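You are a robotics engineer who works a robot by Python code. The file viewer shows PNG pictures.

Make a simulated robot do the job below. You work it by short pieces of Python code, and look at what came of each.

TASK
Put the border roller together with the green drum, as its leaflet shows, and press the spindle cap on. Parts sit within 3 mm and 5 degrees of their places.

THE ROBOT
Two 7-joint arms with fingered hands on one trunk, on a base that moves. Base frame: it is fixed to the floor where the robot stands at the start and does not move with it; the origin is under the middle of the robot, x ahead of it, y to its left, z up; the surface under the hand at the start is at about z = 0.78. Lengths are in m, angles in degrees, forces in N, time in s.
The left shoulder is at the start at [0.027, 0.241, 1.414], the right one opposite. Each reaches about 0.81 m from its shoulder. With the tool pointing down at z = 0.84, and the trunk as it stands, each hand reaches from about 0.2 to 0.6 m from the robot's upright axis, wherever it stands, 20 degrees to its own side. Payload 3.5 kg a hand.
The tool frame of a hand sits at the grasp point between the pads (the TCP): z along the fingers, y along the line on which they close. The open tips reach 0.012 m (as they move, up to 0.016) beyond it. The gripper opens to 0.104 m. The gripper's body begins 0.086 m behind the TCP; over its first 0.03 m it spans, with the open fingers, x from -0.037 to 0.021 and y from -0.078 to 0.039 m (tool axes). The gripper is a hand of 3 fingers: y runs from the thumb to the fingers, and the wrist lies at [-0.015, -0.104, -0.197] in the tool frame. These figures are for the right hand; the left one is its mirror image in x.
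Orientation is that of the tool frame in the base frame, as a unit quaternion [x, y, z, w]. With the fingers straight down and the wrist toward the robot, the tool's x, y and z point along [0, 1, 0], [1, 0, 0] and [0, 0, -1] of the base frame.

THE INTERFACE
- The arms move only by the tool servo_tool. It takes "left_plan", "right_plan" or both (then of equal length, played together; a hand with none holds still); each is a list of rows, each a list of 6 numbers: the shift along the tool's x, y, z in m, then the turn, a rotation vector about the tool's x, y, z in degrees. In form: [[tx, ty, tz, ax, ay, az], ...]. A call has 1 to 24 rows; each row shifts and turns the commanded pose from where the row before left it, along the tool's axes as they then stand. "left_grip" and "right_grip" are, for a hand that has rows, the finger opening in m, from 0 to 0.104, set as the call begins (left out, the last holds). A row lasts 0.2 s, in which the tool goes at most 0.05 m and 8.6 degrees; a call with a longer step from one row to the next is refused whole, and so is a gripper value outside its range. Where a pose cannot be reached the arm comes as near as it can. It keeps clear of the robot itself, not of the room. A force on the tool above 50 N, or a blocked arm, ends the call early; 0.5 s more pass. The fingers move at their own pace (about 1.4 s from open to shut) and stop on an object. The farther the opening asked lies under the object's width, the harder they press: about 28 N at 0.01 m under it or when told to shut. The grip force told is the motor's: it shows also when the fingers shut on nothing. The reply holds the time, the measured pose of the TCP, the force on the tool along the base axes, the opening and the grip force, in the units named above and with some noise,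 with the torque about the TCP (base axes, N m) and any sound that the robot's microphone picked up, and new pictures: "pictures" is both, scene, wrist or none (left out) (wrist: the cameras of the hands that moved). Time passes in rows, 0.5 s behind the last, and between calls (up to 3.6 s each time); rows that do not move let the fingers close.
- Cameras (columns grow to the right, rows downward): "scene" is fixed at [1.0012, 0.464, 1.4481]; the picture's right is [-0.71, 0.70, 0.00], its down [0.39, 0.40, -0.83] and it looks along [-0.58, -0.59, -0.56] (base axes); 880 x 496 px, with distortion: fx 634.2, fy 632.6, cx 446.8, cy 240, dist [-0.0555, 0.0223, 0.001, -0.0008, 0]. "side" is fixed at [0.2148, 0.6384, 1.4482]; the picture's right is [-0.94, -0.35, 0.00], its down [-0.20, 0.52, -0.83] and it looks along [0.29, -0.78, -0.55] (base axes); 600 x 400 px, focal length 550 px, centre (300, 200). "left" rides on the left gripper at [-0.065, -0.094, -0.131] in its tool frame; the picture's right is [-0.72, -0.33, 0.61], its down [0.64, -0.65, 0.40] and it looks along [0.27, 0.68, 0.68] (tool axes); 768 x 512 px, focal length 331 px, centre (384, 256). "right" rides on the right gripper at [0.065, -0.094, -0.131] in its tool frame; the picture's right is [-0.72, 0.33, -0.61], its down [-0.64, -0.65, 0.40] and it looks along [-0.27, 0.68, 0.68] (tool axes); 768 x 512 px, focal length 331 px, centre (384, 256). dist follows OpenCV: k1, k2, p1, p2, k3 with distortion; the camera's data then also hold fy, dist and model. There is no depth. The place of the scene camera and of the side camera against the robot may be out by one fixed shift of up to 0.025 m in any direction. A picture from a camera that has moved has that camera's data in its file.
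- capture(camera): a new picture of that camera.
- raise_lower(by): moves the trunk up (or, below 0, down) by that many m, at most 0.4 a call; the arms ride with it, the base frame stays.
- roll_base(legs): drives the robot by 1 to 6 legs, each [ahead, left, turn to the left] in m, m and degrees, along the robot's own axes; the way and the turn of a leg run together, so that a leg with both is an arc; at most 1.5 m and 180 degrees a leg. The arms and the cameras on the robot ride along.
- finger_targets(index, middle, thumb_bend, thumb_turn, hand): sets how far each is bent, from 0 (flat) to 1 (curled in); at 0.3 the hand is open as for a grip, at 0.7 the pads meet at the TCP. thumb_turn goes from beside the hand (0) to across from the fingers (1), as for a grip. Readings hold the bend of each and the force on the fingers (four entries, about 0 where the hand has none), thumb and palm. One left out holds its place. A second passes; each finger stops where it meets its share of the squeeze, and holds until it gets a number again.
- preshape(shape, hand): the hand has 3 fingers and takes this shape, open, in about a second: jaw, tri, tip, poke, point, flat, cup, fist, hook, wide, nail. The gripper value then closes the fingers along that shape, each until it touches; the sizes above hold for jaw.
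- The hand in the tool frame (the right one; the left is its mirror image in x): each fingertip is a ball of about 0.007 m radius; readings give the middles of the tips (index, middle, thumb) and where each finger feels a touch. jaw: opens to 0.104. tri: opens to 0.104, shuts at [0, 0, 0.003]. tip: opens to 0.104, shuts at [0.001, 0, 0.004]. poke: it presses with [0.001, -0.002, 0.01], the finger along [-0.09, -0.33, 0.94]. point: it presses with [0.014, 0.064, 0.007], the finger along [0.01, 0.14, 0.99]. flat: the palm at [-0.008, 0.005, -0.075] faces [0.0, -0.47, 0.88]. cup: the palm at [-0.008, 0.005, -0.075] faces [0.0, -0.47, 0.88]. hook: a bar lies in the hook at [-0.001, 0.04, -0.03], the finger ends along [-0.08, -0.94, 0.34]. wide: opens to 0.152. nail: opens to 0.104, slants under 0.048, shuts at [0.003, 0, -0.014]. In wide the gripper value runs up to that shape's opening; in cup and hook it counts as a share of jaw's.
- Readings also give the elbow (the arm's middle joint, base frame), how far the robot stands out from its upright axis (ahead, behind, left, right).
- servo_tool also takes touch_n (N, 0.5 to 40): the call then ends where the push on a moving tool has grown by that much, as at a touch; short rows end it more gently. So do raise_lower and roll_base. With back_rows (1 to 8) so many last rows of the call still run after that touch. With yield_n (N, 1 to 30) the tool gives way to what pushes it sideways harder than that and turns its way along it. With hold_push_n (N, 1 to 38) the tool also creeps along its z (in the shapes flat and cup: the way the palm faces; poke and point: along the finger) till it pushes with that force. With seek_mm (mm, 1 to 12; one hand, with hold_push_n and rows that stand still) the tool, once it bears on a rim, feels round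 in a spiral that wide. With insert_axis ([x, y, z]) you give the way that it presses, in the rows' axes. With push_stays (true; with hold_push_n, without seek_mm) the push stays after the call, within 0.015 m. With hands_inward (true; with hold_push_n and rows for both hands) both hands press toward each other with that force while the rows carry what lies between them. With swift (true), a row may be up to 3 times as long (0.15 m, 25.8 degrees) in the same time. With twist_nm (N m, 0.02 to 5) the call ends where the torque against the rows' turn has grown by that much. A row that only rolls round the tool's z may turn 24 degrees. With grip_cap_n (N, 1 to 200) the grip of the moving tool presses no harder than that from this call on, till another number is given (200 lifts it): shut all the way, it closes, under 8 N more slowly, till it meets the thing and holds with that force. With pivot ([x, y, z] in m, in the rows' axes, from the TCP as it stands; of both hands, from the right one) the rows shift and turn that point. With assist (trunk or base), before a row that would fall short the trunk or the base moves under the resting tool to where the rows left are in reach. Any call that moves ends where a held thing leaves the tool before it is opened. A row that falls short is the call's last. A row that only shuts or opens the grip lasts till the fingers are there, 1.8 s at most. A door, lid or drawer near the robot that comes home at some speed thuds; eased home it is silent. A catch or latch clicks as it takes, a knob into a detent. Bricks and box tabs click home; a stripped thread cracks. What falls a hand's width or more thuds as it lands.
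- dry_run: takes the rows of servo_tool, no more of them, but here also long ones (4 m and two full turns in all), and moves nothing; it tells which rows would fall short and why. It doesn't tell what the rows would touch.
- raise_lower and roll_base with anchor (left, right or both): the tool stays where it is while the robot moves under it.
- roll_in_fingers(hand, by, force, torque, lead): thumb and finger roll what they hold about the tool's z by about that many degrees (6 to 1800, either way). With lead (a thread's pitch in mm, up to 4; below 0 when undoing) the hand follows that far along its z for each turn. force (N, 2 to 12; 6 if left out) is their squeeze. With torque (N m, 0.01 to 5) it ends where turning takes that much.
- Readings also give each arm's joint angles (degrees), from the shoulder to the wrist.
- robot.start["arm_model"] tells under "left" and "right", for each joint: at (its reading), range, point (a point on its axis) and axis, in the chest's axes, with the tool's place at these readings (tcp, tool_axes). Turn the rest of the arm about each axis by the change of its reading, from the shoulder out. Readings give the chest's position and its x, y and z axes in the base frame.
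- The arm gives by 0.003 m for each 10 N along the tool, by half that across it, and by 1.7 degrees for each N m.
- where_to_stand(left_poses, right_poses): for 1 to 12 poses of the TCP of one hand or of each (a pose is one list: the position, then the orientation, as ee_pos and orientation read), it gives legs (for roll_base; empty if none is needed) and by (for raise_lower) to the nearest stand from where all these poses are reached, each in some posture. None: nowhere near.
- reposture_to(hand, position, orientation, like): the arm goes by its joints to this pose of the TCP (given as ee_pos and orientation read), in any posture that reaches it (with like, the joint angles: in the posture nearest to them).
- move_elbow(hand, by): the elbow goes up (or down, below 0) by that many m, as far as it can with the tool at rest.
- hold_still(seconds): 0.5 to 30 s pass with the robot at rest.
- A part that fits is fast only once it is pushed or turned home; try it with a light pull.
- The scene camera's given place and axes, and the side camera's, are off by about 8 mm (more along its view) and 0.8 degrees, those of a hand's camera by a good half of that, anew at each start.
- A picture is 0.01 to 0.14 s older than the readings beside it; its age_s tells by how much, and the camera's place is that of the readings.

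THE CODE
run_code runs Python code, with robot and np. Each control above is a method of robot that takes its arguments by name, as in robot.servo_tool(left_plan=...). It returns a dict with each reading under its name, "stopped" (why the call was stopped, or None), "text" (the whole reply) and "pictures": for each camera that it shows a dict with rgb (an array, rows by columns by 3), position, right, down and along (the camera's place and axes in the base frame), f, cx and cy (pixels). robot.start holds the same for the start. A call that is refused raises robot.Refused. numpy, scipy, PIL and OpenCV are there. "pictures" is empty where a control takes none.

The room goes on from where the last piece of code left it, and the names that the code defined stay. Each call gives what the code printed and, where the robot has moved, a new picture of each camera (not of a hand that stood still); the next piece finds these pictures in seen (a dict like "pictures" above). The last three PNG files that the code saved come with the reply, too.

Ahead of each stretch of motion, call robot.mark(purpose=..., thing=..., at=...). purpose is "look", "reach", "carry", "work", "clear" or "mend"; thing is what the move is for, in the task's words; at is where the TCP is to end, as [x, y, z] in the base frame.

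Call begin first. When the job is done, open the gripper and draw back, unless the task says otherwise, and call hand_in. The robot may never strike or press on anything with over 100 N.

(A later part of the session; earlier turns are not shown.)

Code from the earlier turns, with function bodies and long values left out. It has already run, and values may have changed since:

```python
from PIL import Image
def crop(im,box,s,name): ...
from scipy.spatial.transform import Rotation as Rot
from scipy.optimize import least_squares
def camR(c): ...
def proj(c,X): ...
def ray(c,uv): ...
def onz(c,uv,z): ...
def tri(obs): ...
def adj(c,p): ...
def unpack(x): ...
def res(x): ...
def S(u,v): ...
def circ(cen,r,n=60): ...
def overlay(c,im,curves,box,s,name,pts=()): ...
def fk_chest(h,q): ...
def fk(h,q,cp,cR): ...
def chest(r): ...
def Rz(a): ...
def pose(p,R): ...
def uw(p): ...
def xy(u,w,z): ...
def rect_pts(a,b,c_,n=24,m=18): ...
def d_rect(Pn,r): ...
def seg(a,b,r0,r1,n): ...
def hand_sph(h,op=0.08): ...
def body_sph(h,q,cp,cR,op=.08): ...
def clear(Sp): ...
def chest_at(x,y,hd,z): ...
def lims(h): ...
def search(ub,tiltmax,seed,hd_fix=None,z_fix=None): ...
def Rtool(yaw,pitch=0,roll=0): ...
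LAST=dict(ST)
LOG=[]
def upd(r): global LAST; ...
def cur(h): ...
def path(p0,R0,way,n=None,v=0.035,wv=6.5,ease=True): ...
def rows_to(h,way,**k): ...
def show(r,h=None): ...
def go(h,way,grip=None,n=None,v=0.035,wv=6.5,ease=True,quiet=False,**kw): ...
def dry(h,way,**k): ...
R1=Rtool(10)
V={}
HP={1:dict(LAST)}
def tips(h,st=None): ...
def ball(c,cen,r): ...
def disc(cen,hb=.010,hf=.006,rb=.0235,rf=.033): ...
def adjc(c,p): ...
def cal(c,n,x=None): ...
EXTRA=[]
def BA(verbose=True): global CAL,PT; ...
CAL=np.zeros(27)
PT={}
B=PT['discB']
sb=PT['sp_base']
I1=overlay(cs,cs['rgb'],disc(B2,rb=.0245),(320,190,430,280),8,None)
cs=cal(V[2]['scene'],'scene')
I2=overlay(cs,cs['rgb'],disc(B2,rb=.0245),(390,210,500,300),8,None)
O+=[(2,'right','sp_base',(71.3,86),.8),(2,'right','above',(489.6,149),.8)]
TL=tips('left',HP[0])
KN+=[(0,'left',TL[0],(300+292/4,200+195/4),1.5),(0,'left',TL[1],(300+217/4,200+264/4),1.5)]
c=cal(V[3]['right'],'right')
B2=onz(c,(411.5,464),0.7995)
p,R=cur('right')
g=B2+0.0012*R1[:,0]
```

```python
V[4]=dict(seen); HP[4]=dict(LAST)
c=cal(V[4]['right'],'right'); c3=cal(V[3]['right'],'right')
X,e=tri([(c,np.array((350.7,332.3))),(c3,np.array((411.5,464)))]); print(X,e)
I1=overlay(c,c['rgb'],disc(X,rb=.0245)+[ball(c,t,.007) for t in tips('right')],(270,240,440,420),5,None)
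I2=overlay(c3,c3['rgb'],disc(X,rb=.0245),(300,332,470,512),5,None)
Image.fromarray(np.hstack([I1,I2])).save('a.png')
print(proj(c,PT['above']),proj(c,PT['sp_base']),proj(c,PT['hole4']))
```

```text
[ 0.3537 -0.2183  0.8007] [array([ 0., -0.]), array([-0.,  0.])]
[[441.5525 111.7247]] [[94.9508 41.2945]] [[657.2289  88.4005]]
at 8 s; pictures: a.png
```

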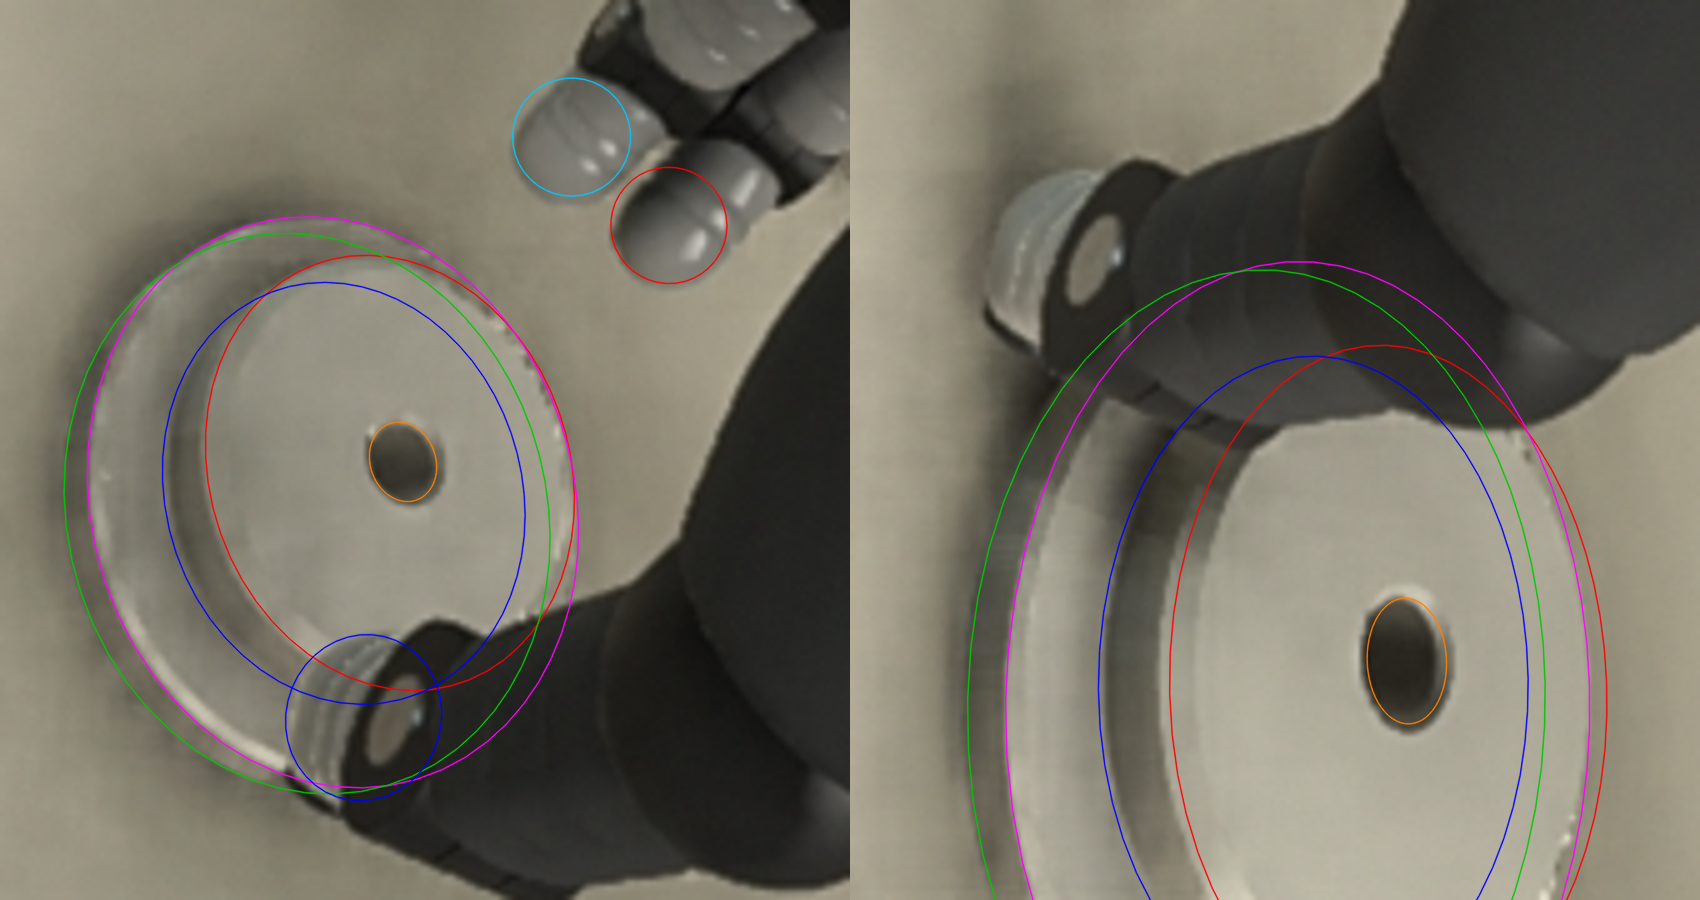

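```python
B2=X; g=B2+0.0012*R1[:,0]
r=go('right',[([g[0],g[1],0.8012],R1)],n=4,grip=0.059,pictures='wrist')
c=cal(r['pictures']['right'],'right')
overlay(c,c['rgb'],disc(B2,rb=.0245)+[ball(c,t,.007) for t in tips('right')],(280,230,460,430),5,'a.png');
```

```text
t 9.7 stopped None chest [0.0065, -0.0, 1.4135] base [0.0015, -0.0025, -0.3]
right {'ee_pos': [0.3524, -0.218, 0.8012], 'orientation': [0.642, 0.766, 0.003, 0.004], 'ft_force': [-0.6, -0.3, 0.7], 'torque': [0.03, 0.0, -0.04], 'width': 0.0583, 'gripper_force': 0.1, 'finger forces': [0.1, 0.0, 0.0, 0.0, 0.0, 0.0], 'fingertips': [[0.0063, 0.0366, 0.0038], [-0.011, 0.0367, 0.0044], [0.0003, -0.0369, 0.0033]], 'joint angles': [-6.6, 19.2, -22.6, 83.1, 3.8, -32.3, 17.9], 'elbow': [0.0137, -0.3287, 1.1231]}
  > right joints allow a turn about the tool's z of: [20.0, -30.0]
at 10 s; pictures: scene, right, side, a.png
```

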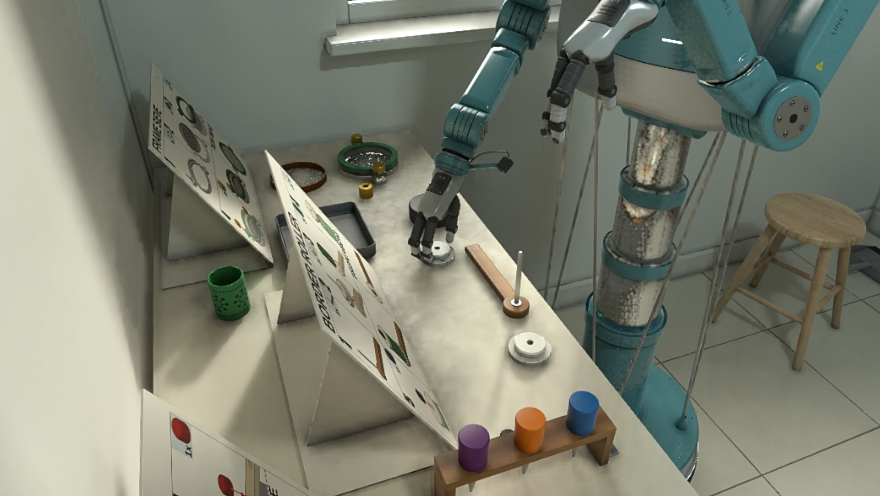

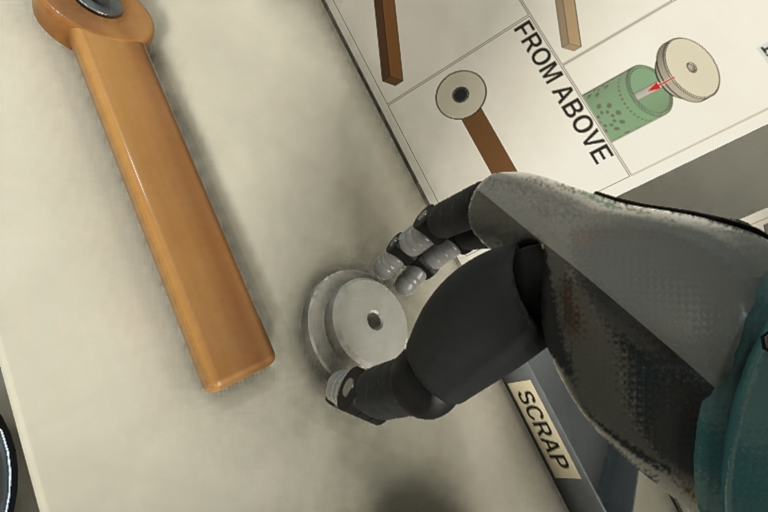

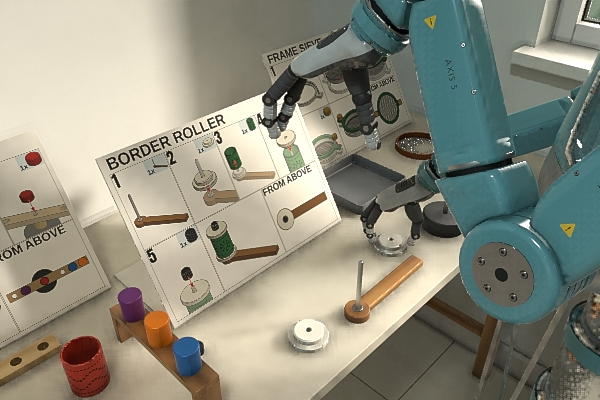

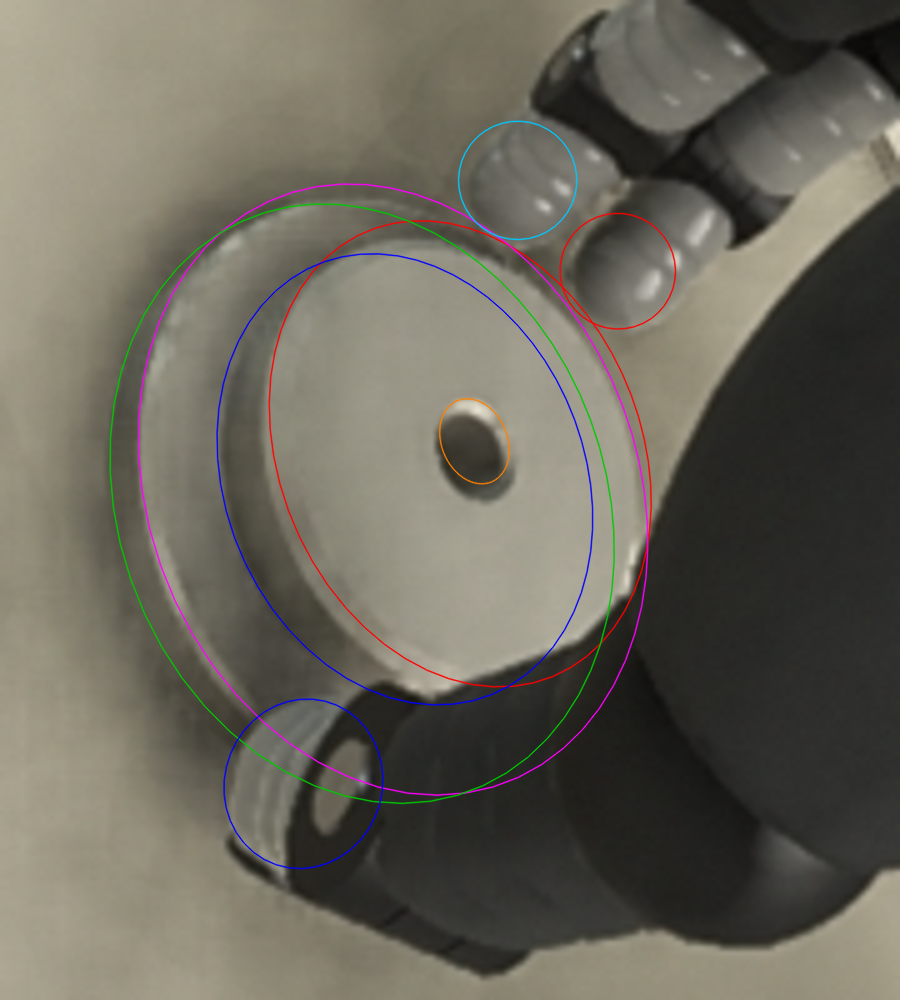

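```python
V[5]=dict(seen); HP[5]=dict(LAST)
CMD={'right':(np.array([g[0],g[1],0.8012]),R1),'left':cur('left')}
def rows_to(h,way,**k): return path(*CMD[h],way,**k)[0]
def go(h,way,grip=None,n=None,v=0.035,wv=6.5,ease=True,quiet=False,**kw):
    rows=rows_to(h,way,n=n,v=v,wv=wv,ease=ease); a={h+'_plan':rows}
    if grip is not None: a[h+'_grip']=grip
    r=upd(robot.servo_tool(**a,**kw))
    CMD[h]=(np.array(way[-1][0],float),way[-1][1]) if not r['stopped'] else (cur(h)[0],way[-1][1])
    if not quiet: show(r,h)
    return r
def grip(h,w,n=1,**kw):
    r=upd(robot.servo_tool(**{h+'_plan':[[0]*6]*n,h+'_grip':w},**kw)); show(r,h); return r
r=grip('right',0.03,grip_cap_n=10)
```

```text
t 10.8 stopped None chest [0.0065, -0.0, 1.4135] base [0.0015, -0.0025, -0.3]
right {'ee_pos': [0.3522, -0.2179, 0.8011], 'orientation': [0.643, 0.766, 0.003, 0.004], 'ft_force': [0.4, 0.1, 0.0], 'torque': [-0.01, 0.02, -0.01], 'width': 0.0435, 'gripper_force': 9.6, 'finger forces': [6.7, 3.2, 0.0, 0.0, 9.4, 0.1], 'fingertips': [[0.0058, 0.0297, 0.0039], [-0.0113, 0.0298, 0.0037], [0.0004, -0.0285, 0.0027]], 'joint angles': [-6.6, 19.2, -22.5, 83.1, 3.8, -32.3, 17.9], 'elbow': [0.0123, -0.3296, 1.1261]}
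  > right_touch: [[0.0043, 0.025, 0.0036], [-0.0095, 0.0236, 0.004], [-0.0016, -0.0239, 0.0042]]
  > right joints allow a turn about the tool's z of: [20.0, -30.0]
at 11 s; pictures: scene, right, side
```

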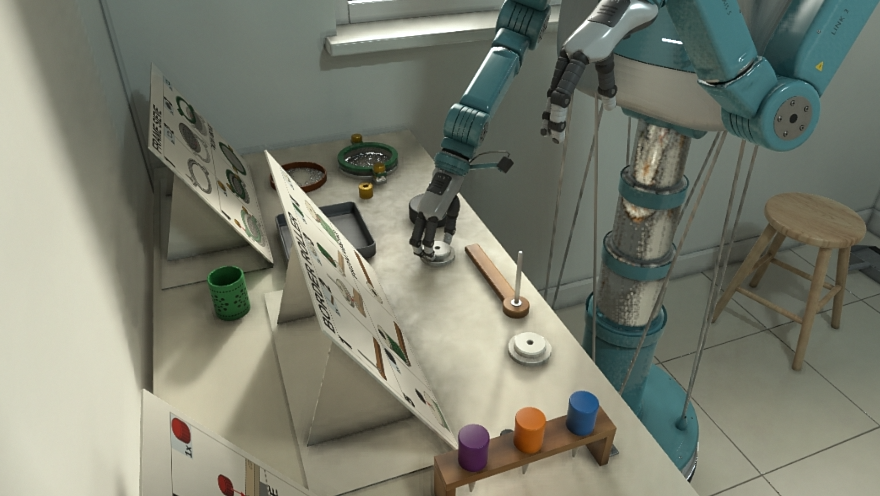

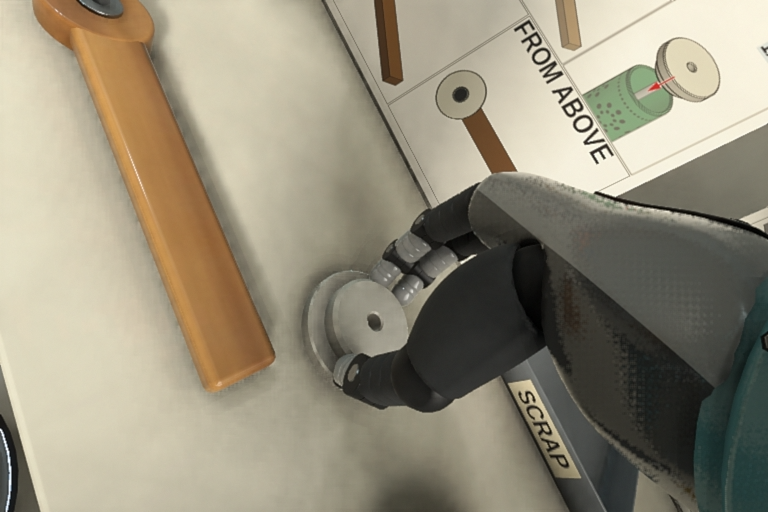

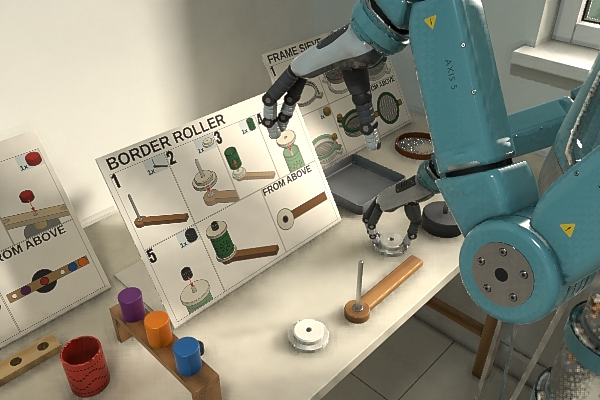

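```python
V[6]=dict(seen); HP[6]=dict(LAST); SPT=PT['sp_top']
robot.mark(purpose='carry',thing='lower end disc',at=[float(SPT[0]),float(SPT[1]),0.825])
p=CMD['right'][0]
r=go('right',[(p+[0,0.002,0.03],R1),([0.358,-0.16,0.91],R1),([0.364,-0.065,0.935],R1)],v=0.03)
```

```text
t 13.2 stopped None chest [0.0065, -0.0, 1.4136] base [0.0015, -0.0025, -0.3]
right {'ee_pos': [0.3611, -0.0658, 0.9344], 'orientation': [0.644, 0.765, 0.002, 0.004], 'ft_force': [-0.4, -0.3, -1.0], 'torque': [-0.03, 0.01, -0.02], 'width': 0.0422, 'gripper_force': 10.0, 'finger forces': [6.6, 3.0, 0.0, 0.0, 8.7, 0.0], 'fingertips': [[0.0058, 0.0297, 0.0039], [-0.011, 0.0275, 0.0043], [0.0004, -0.0285, 0.0027]], 'joint angles': [2.2, 12.5, -41.5, 106.7, -11.4, -68.0, 36.3], 'elbow': [0.0558, -0.287, 1.1158]}
  > right_touch: [[0.0047, 0.0241, 0.0041], [-0.009, 0.023, 0.0042], [-0.0005, -0.0241, 0.0048]]
  > right joints allow a turn about the tool's z of: [30.0, -230.0]
at 13 s; pictures: scene, right, side
```

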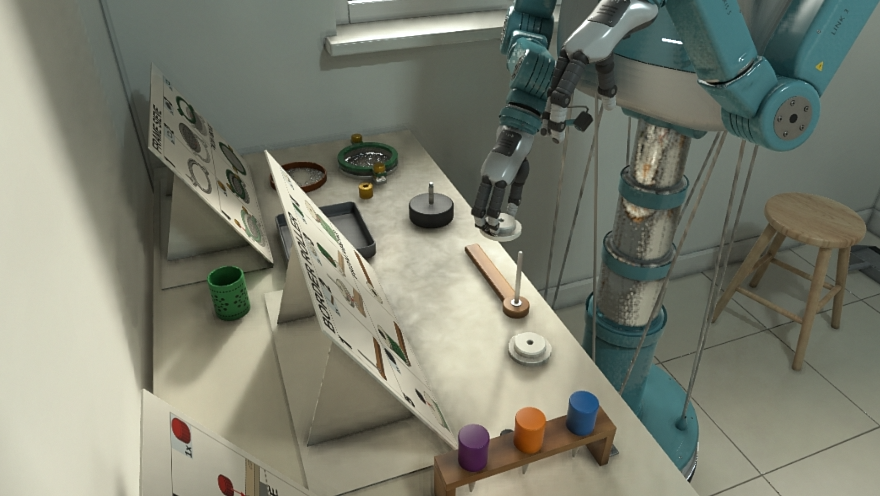

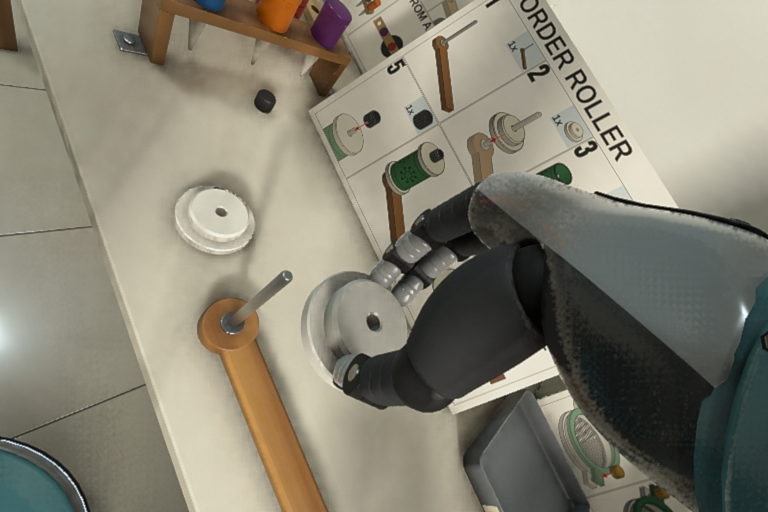

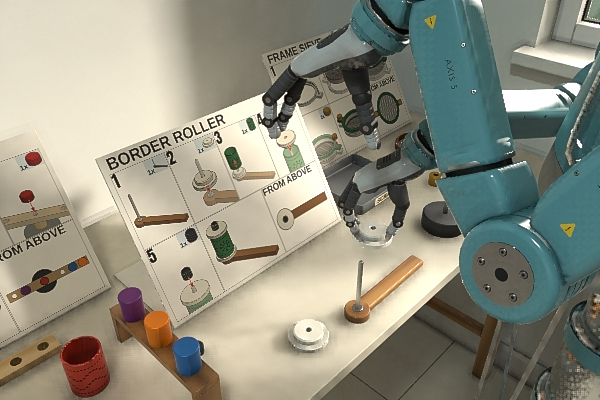

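```python
V[7]=dict(seen); HP[7]=dict(LAST)
c=cal(V[7]['right'],'right'); sb=PT['sp_base']
overlay(c,c['rgb'],[circ(sb,.009),circ(SPT,.004),circ(sb-[0,0,.001],.0215)],(190,255,310,365),10,'a.png')
I1=overlay(c,c['rgb'],[],(295,260,415,390),8,None); c6=V[6]['right']; I2=overlay(c6,c6['rgb'],[],(295,260,415,390),8,None)
Image.fromarray(np.hstack([I1,I2])).save('b.png')
overlay(c,c['rgb'],[],(160,60,400,270),6,'c.png',pts=[PT[k] for k in('discA','cap','lf_bl','cap5')]);
```

```text
at 13 s; pictures: a.png, b.png, c.png
```

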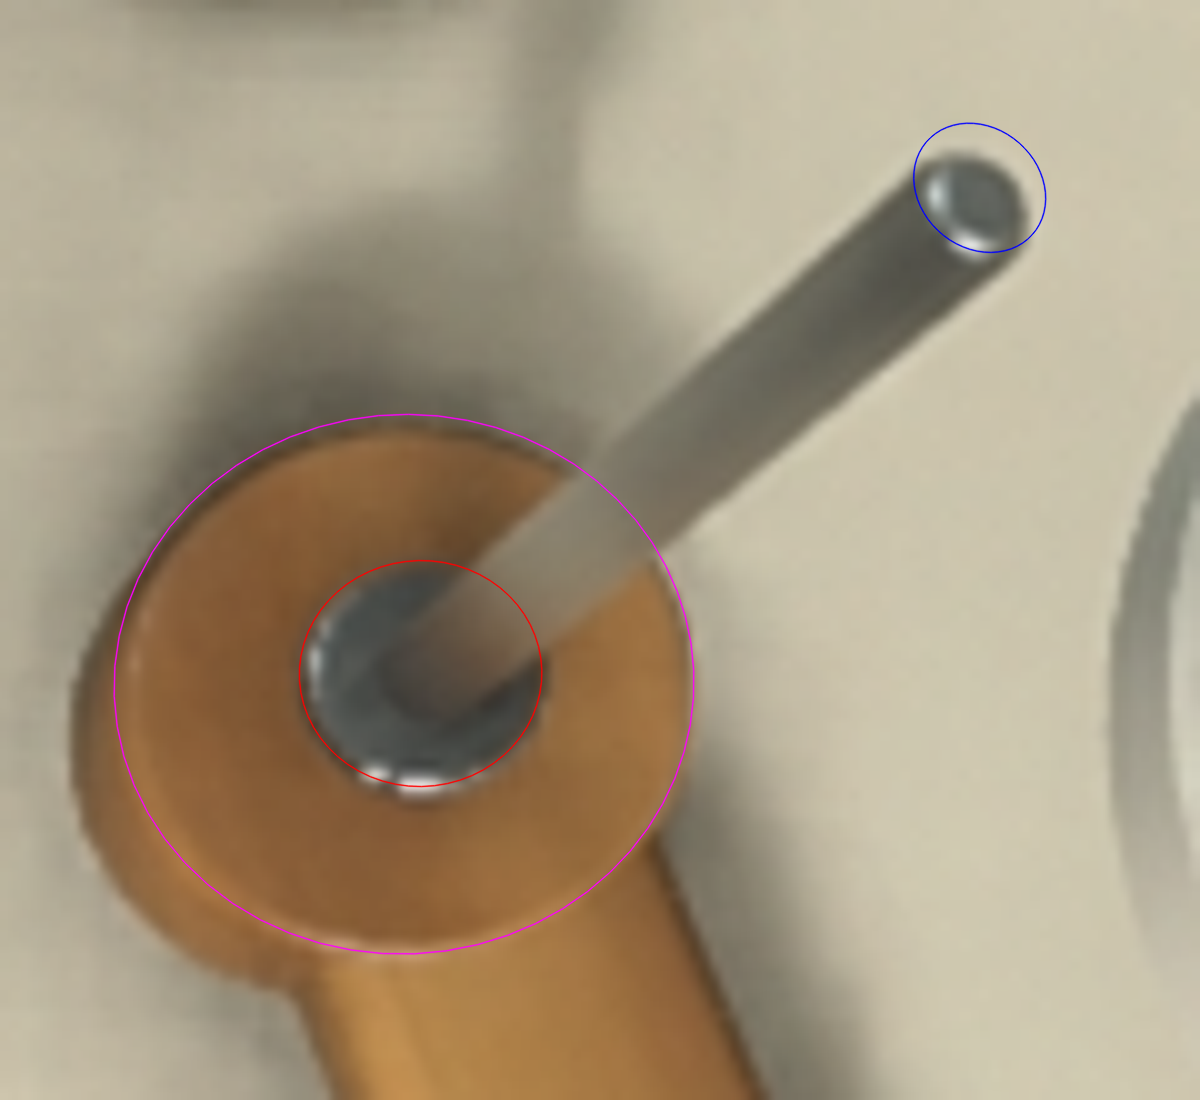

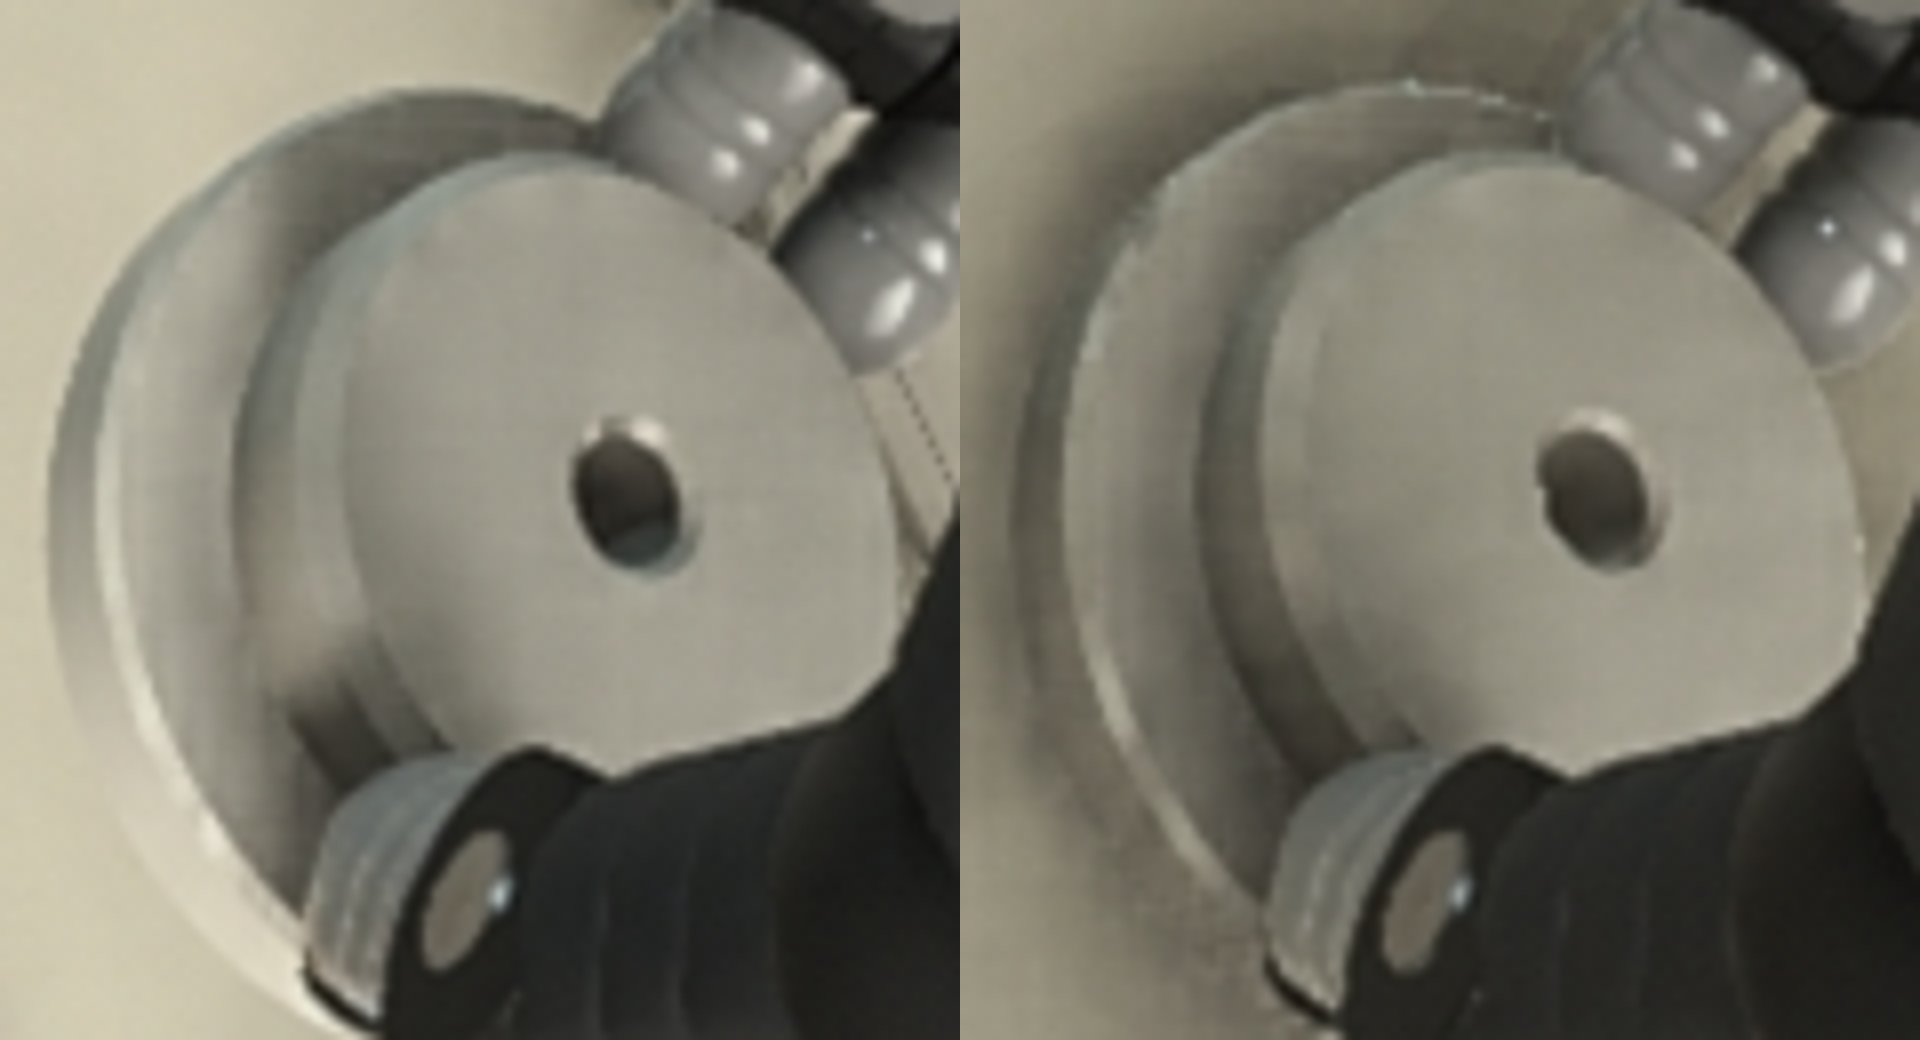

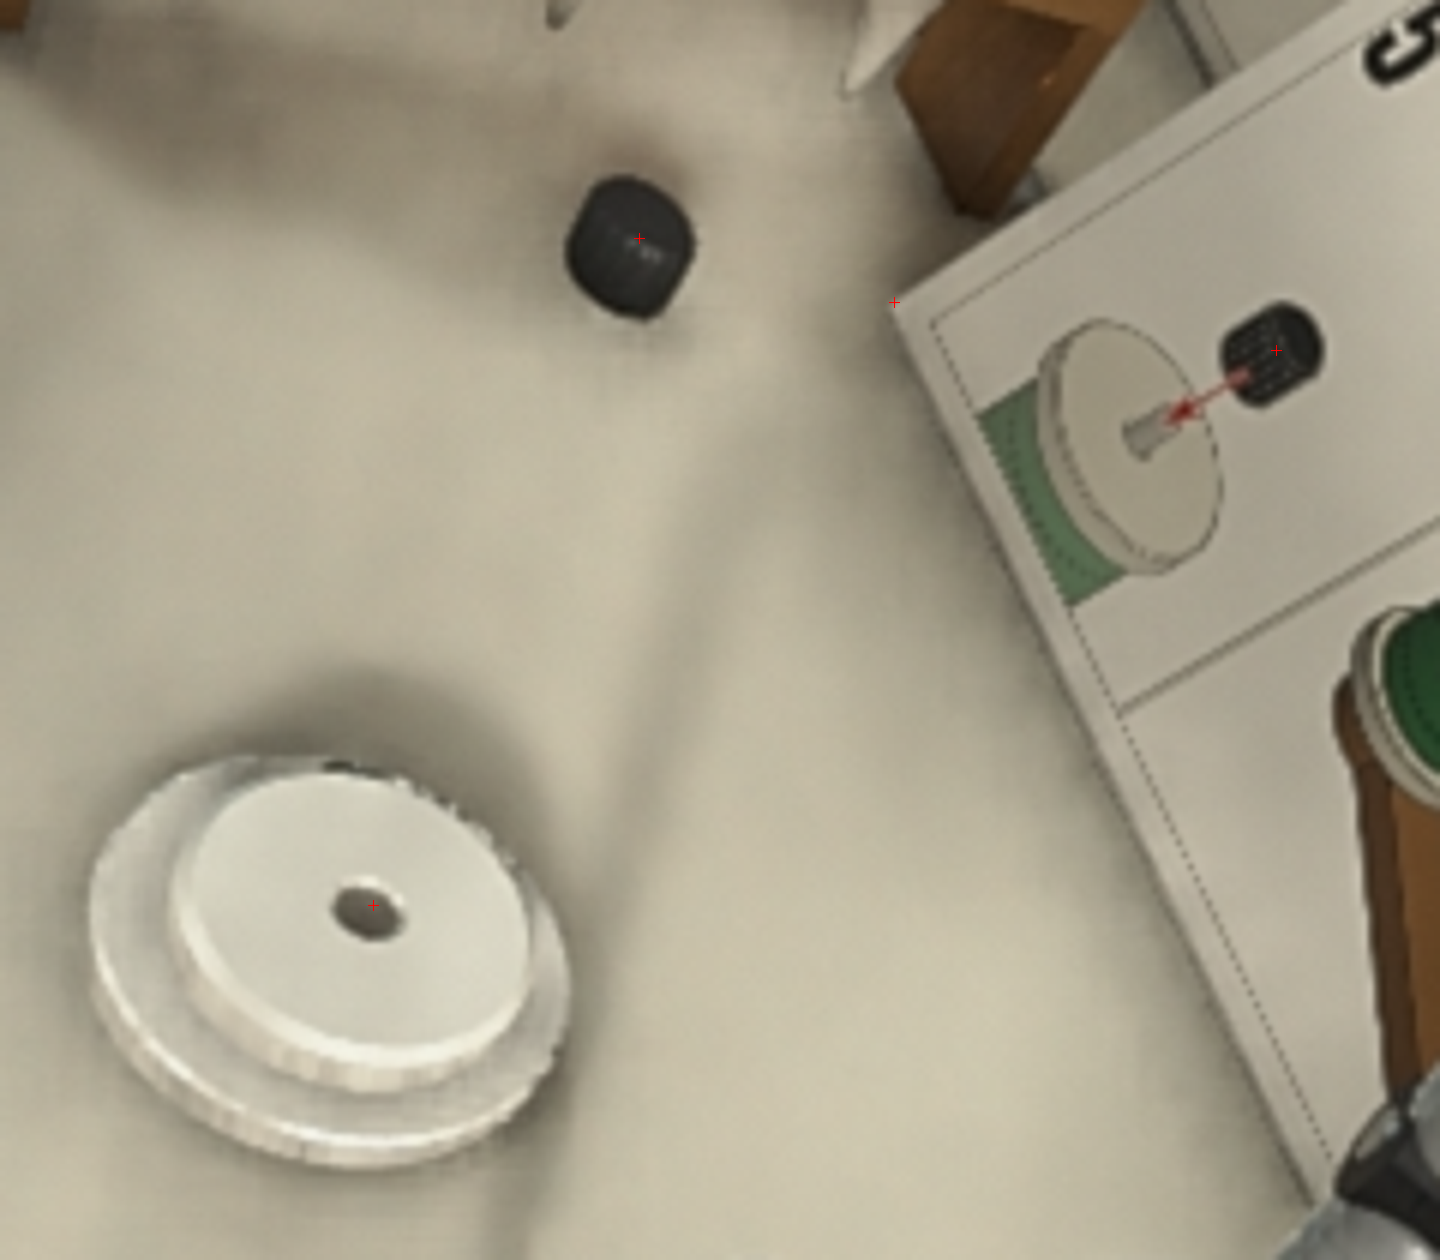

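```python
O+=[(7,'right','sp_top',(287.5,275.3),.4),(7,'right','sp_base',(232.8,322.8),.4),(7,'right','discA',(221.5,211.5),.5),(7,'right','cap',(265.2,101.2),.6),(7,'right','lf_bl',(307.7,110.7),.8),(7,'right','cap5',(372,119),.6)]
O+=[(4,'right','B2',(350.9,332),.4),(3,'right','B2',(411.8,463.8),.6),(5,'right','B2',(375.4,319.9),.4),(4,'right','above',(442.8,112),.8),(4,'right','sp_base',(96,41),.8),(5,'right','above',(460.7,95),.8),(3,'right','above',(495.2,146.5),.8),(3,'right','sp_base',(69,84),.8)]
EXTRA.append(lambda X:[(X['discA'][2]-X['B2'][2])/.0002])
DV={}
def vcam(v,n):
    c=cal(V[v][n],n)
    if (v,n) in DV: c=pert(c,DV[v,n])
    return c
def pert(c,p):
    # pose noise of the hand: shift, and a turn about the wrist region
    R=Rot.from_rotvec(p[3:]).as_matrix(); d=dict(c); d['position']=c['position']+p[:3]; M=R@camR(c); d['right'],d['down'],d['along']=M.T; return d
def BA(verbose=True):
    global CAL,PT
    keys=sorted({o[2] for o in O}); vs=sorted({(o[0],o[1]) for o in O if o[1] in('left','right')})
    X0=[PT[k] if k in PT else tri([(cal(V[o[0]][o[1]],o[1]),np.array(o[3])) for o in O if o[2]==k])[0] for k in keys]
    nk=len(keys)*3
    def res(x):
        X=dict(zip(keys,x[27:27+nk].reshape(-1,3))); D=dict(zip(vs,x[27+nk:].reshape(-1,6))); cache={}; r=[]
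        def C(v,n):
            if (v,n) not in cache:
                c=cal(V[v][n],n,x); cache[v,n]=pert(c,D[v,n]) if (v,n) in D else c
            return cache[v,n]
        for v,n,k,uv,sg in O: r+=list((proj(C(v,n),X[k])[0]-uv)/sg)
        for v,n,p,uv,sg in KN: r+=list((proj(cal(V[v][n],n,x) if n in('left','right') else C(v,n),p)[0]-uv)/sg)
        for i in range(4):
            s=1 if i<2 else .55
            r+=list(x[6*i:6*i+3]/(np.array([.005,.005,.008])*s))+list(x[6*i+3:6*i+6]/(np.radians(.55)*s))
        r+=list(x[24:27]/.012)
        for d in D.values(): r+=list(d[:3]/.0006)+list(d[3:]/np.radians(.15))
        for f in EXTRA: r+=list(f(X))
        return np.array(r)
    s=least_squares(res,np.r_[CAL,np.ravel(X0),np.ravel([DV.get(k,np.zeros(6)) for k in vs])],x_scale=0.01,max_nfev=8); CAL=s.x[:27]; PT.update(dict(zip(keys,s.x[27:27+nk].reshape(-1,3)))); DV.update(dict(zip(vs,s.x[27+nk:].reshape(-1,6))))
    if verbose:
        print('cost',s.cost); print(CAL[:24].reshape(4,6),CAL[24:])
        rr=s.fun[:2*(len(O)+len(KN))].reshape(-1,2)
        for o,e in zip(O+KN,rr):
            if np.abs(e).max()>1.5: print('  resid',o[:3],e.round(1))
BA()
for k in PT: print(k,PT[k])
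for k in DV: print(k,(DV[k][:3]*1000).round(1),np.degrees(DV[k][3:]).round(2))
c5=vcam(5,'right'); c7=vcam(7,'right')
# disc top centre in camera frame
depth=(PT['B2']-c5['position'])@c5['along']
def cam_pt(c,uv,depth): v=ray(c,uv); return c['position']+v*depth/(v@c['along'])
D7=cam_pt(c7,(374.5,321.9),depth); print(depth,D7,'tool',cur('right')[1].T@(D7-cur('right')[0]),'need',PT['sp_top']-D7)
```

```text
cost 23.796918609424367
[[ 0.0004 -0.0009 -0.0052 -0.007   0.0059 -0.0004]
 [-0.0001 -0.0004  0.0028 -0.0013  0.0006  0.0019]
 [-0.0012 -0.0035  0.0087 -0.001  -0.0009 -0.0022]
 [ 0.0011  0.0003 -0.0014 -0.0054  0.0067  0.0024]] [0.0061 0.0006 0.0094]
  resid (0, 'left', 'lf_tl') [1.  1.7]
  resid (0, 'scene', array([ 0.4532, -0.2386,  1.0968])) [0.7 1.7]
above [ 0.5501 -0.1544  0.8412]
blue [0.5392 0.223  0.8897]
cap [0.5766 0.1474 0.7911]
cap5 [0.643  0.0541 0.8473]
discA [0.4256 0.0582 0.7997]
discB [ 0.3975 -0.1752  0.7997]
hole4 [ 0.5859 -0.2493  0.9645]
lf_bl [0.635  0.1213 0.7864]
lf_br [ 0.4686 -0.2634  0.7865]
lf_tl [0.7734 0.0612 1.0444]
orange [0.603  0.1946 0.8893]
purple [0.6668 0.1663 0.8896]
sp_base [ 0.366  -0.0193  0.7958]
sp_top [ 0.366  -0.0192  0.897 ]
B2 [ 0.3545 -0.2186  0.7997]
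(0, 'left') [ 0.1  0.  -0.1] [-0.01  0.03  0.05]
(0, 'right') [ 0.1  0.1 -0.2] [-0.05  0.02  0.  ]
(1, 'right') [-0.1 -0.4 -0.1] [-0.06  0.02 -0.11]
(2, 'right') [ 0.  -0.2 -0.1] [-0.03 -0.01 -0.03]
(3, 'right') [-0.   0.3  0.1] [0.07 0.01 0.04]
(4, 'right') [ 0.  -0.1 -0.1] [-0.04  0.05  0.03]
(5, 'right') [0.  0.4 0.1] [ 0.06 -0.07  0.07]
(7, 'right') [-0.  -0.1  0.2] [ 0.02 -0.03 -0.11]
0.17246656277148914 [ 0.362  -0.0667  0.9314] tool [-0.001   0.0007  0.003 ] need [ 0.004   0.0474 -0.0344]
at 13 s; pictures: none, as the robot has not moved
```

```python
p,R=cur('right'); D7=onz(c7,(374.5,321.9),p[2]-0.0019); dtool=R.T@(D7-p); print(dtool)
need=PT['sp_top']+[0,0,0.016+0.005]-D7; print(need)
p0=CMD['right'][0]
r=go('right',[(p0+need*[.7,.7,.4],R1),(p0+need,R1)],n=5)
V[8]={**{k:robot.capture(camera=k)['pictures'][k] for k in('right','scene','side','left')}}; HP[8]=dict(LAST)
```

```text
[-0.0005 -0.      0.0019]
[ 0.0048  0.047  -0.0145]
t 14.6 stopped None chest [0.0077, 0.0004, 1.4133] base [0.0015, -0.0025, -0.3]
right {'ee_pos': [0.3675, -0.0163, 0.9196], 'orientation': [0.643, 0.766, 0.003, 0.003], 'ft_force': [0.4, -0.5, -0.2], 'torque': [0.0, 0.04, -0.03], 'width': 0.0414, 'gripper_force': 9.6, 'finger forces': [6.0, 3.0, 0.0, 0.0, 8.6, 0.1], 'fingertips': [[0.0065, 0.0279, 0.0044], [-0.011, 0.0275, 0.0043], [-0.0011, -0.0288, 0.0031]], 'joint angles': [6.3, 6.5, -47.0, 97.5, -15.7, -66.9, 41.5], 'elbow': [0.0745, -0.2557, 1.1144]}
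  > right_touch: [[0.0046, 0.0243, 0.0041], [-0.0099, 0.0229, 0.0044], [-0.0016, -0.0239, 0.0054]]
  > right joints allow a turn about the tool's z of: [20.0, -170.0]
at 15 s; pictures: scene, right, side
```

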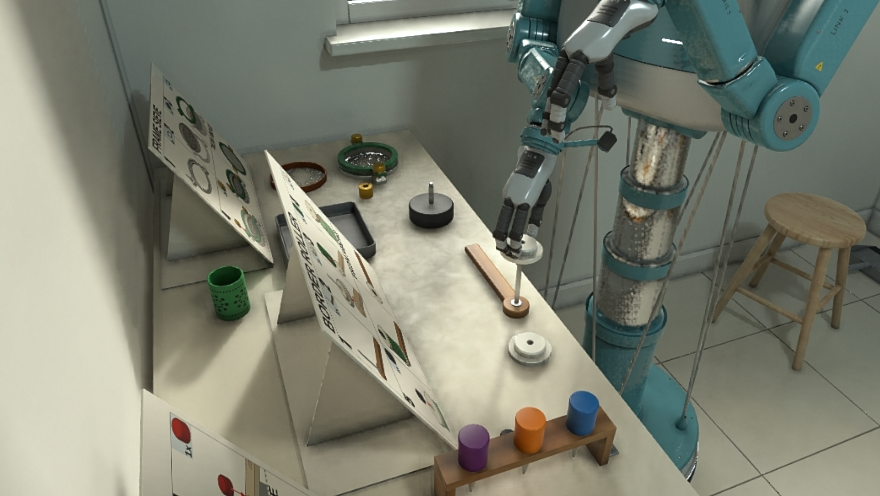

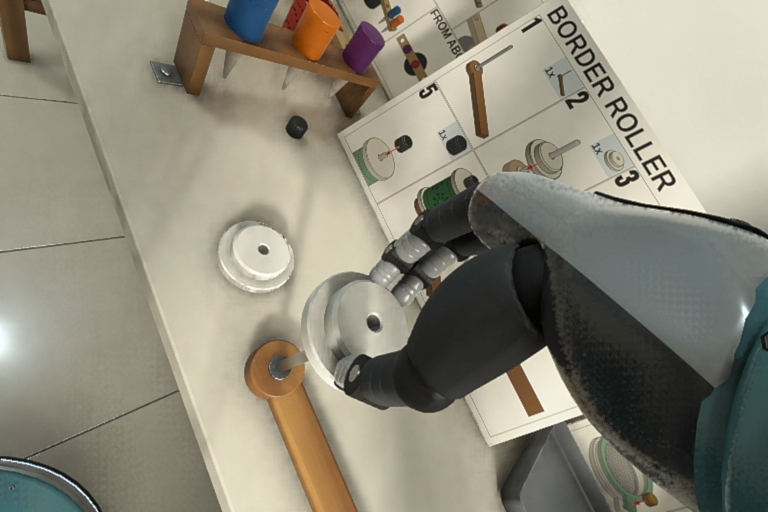

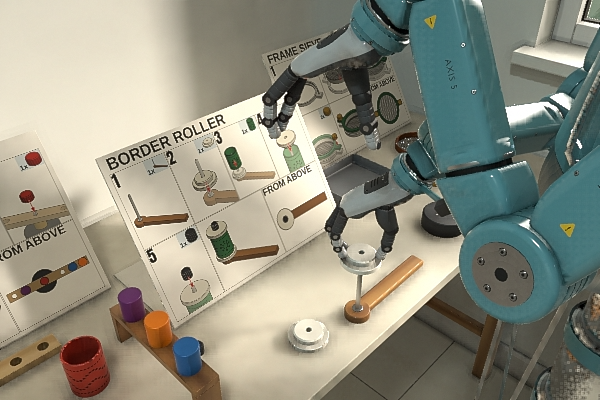

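```python
SPT=PT['sp_top']; sb=PT['sp_base']; p,R=cur('right'); D8=p+R@dtool; print(D8-SPT)
axis=np.array([sb,SPT+[0,0,0.04]])
ims=[]
for n,box in(('scene',(490,220,560,320)),('side',(325,225,395,325))):
    c=cal(V[8][n],n); ims.append(overlay(c,c['rgb'],[axis,circ(D8-[0,0,.016],.033),circ(D8,.0045)],box,11,None))
Image.fromarray(np.hstack(ims)).save('a.png')
c=cal(V[8]['right'],'right'); overlay(c,c['rgb'],[axis,circ(sb,.009),circ(D8,.0055),circ(sb-[0,0,.001],.0215)],(235,215,420,405),6,'b.png',pts=[PT['discA']])
c=cal(V[8]['left'],'left'); overlay(c,c['rgb'],[axis,circ(D8-[0,0,.011],.033),circ(D8,.0055)],(600,300,768,470),6,'c.png');
```

```text
[0.0016 0.0025 0.0207]
at 15 s; pictures: a.png, b.png, c.png
```

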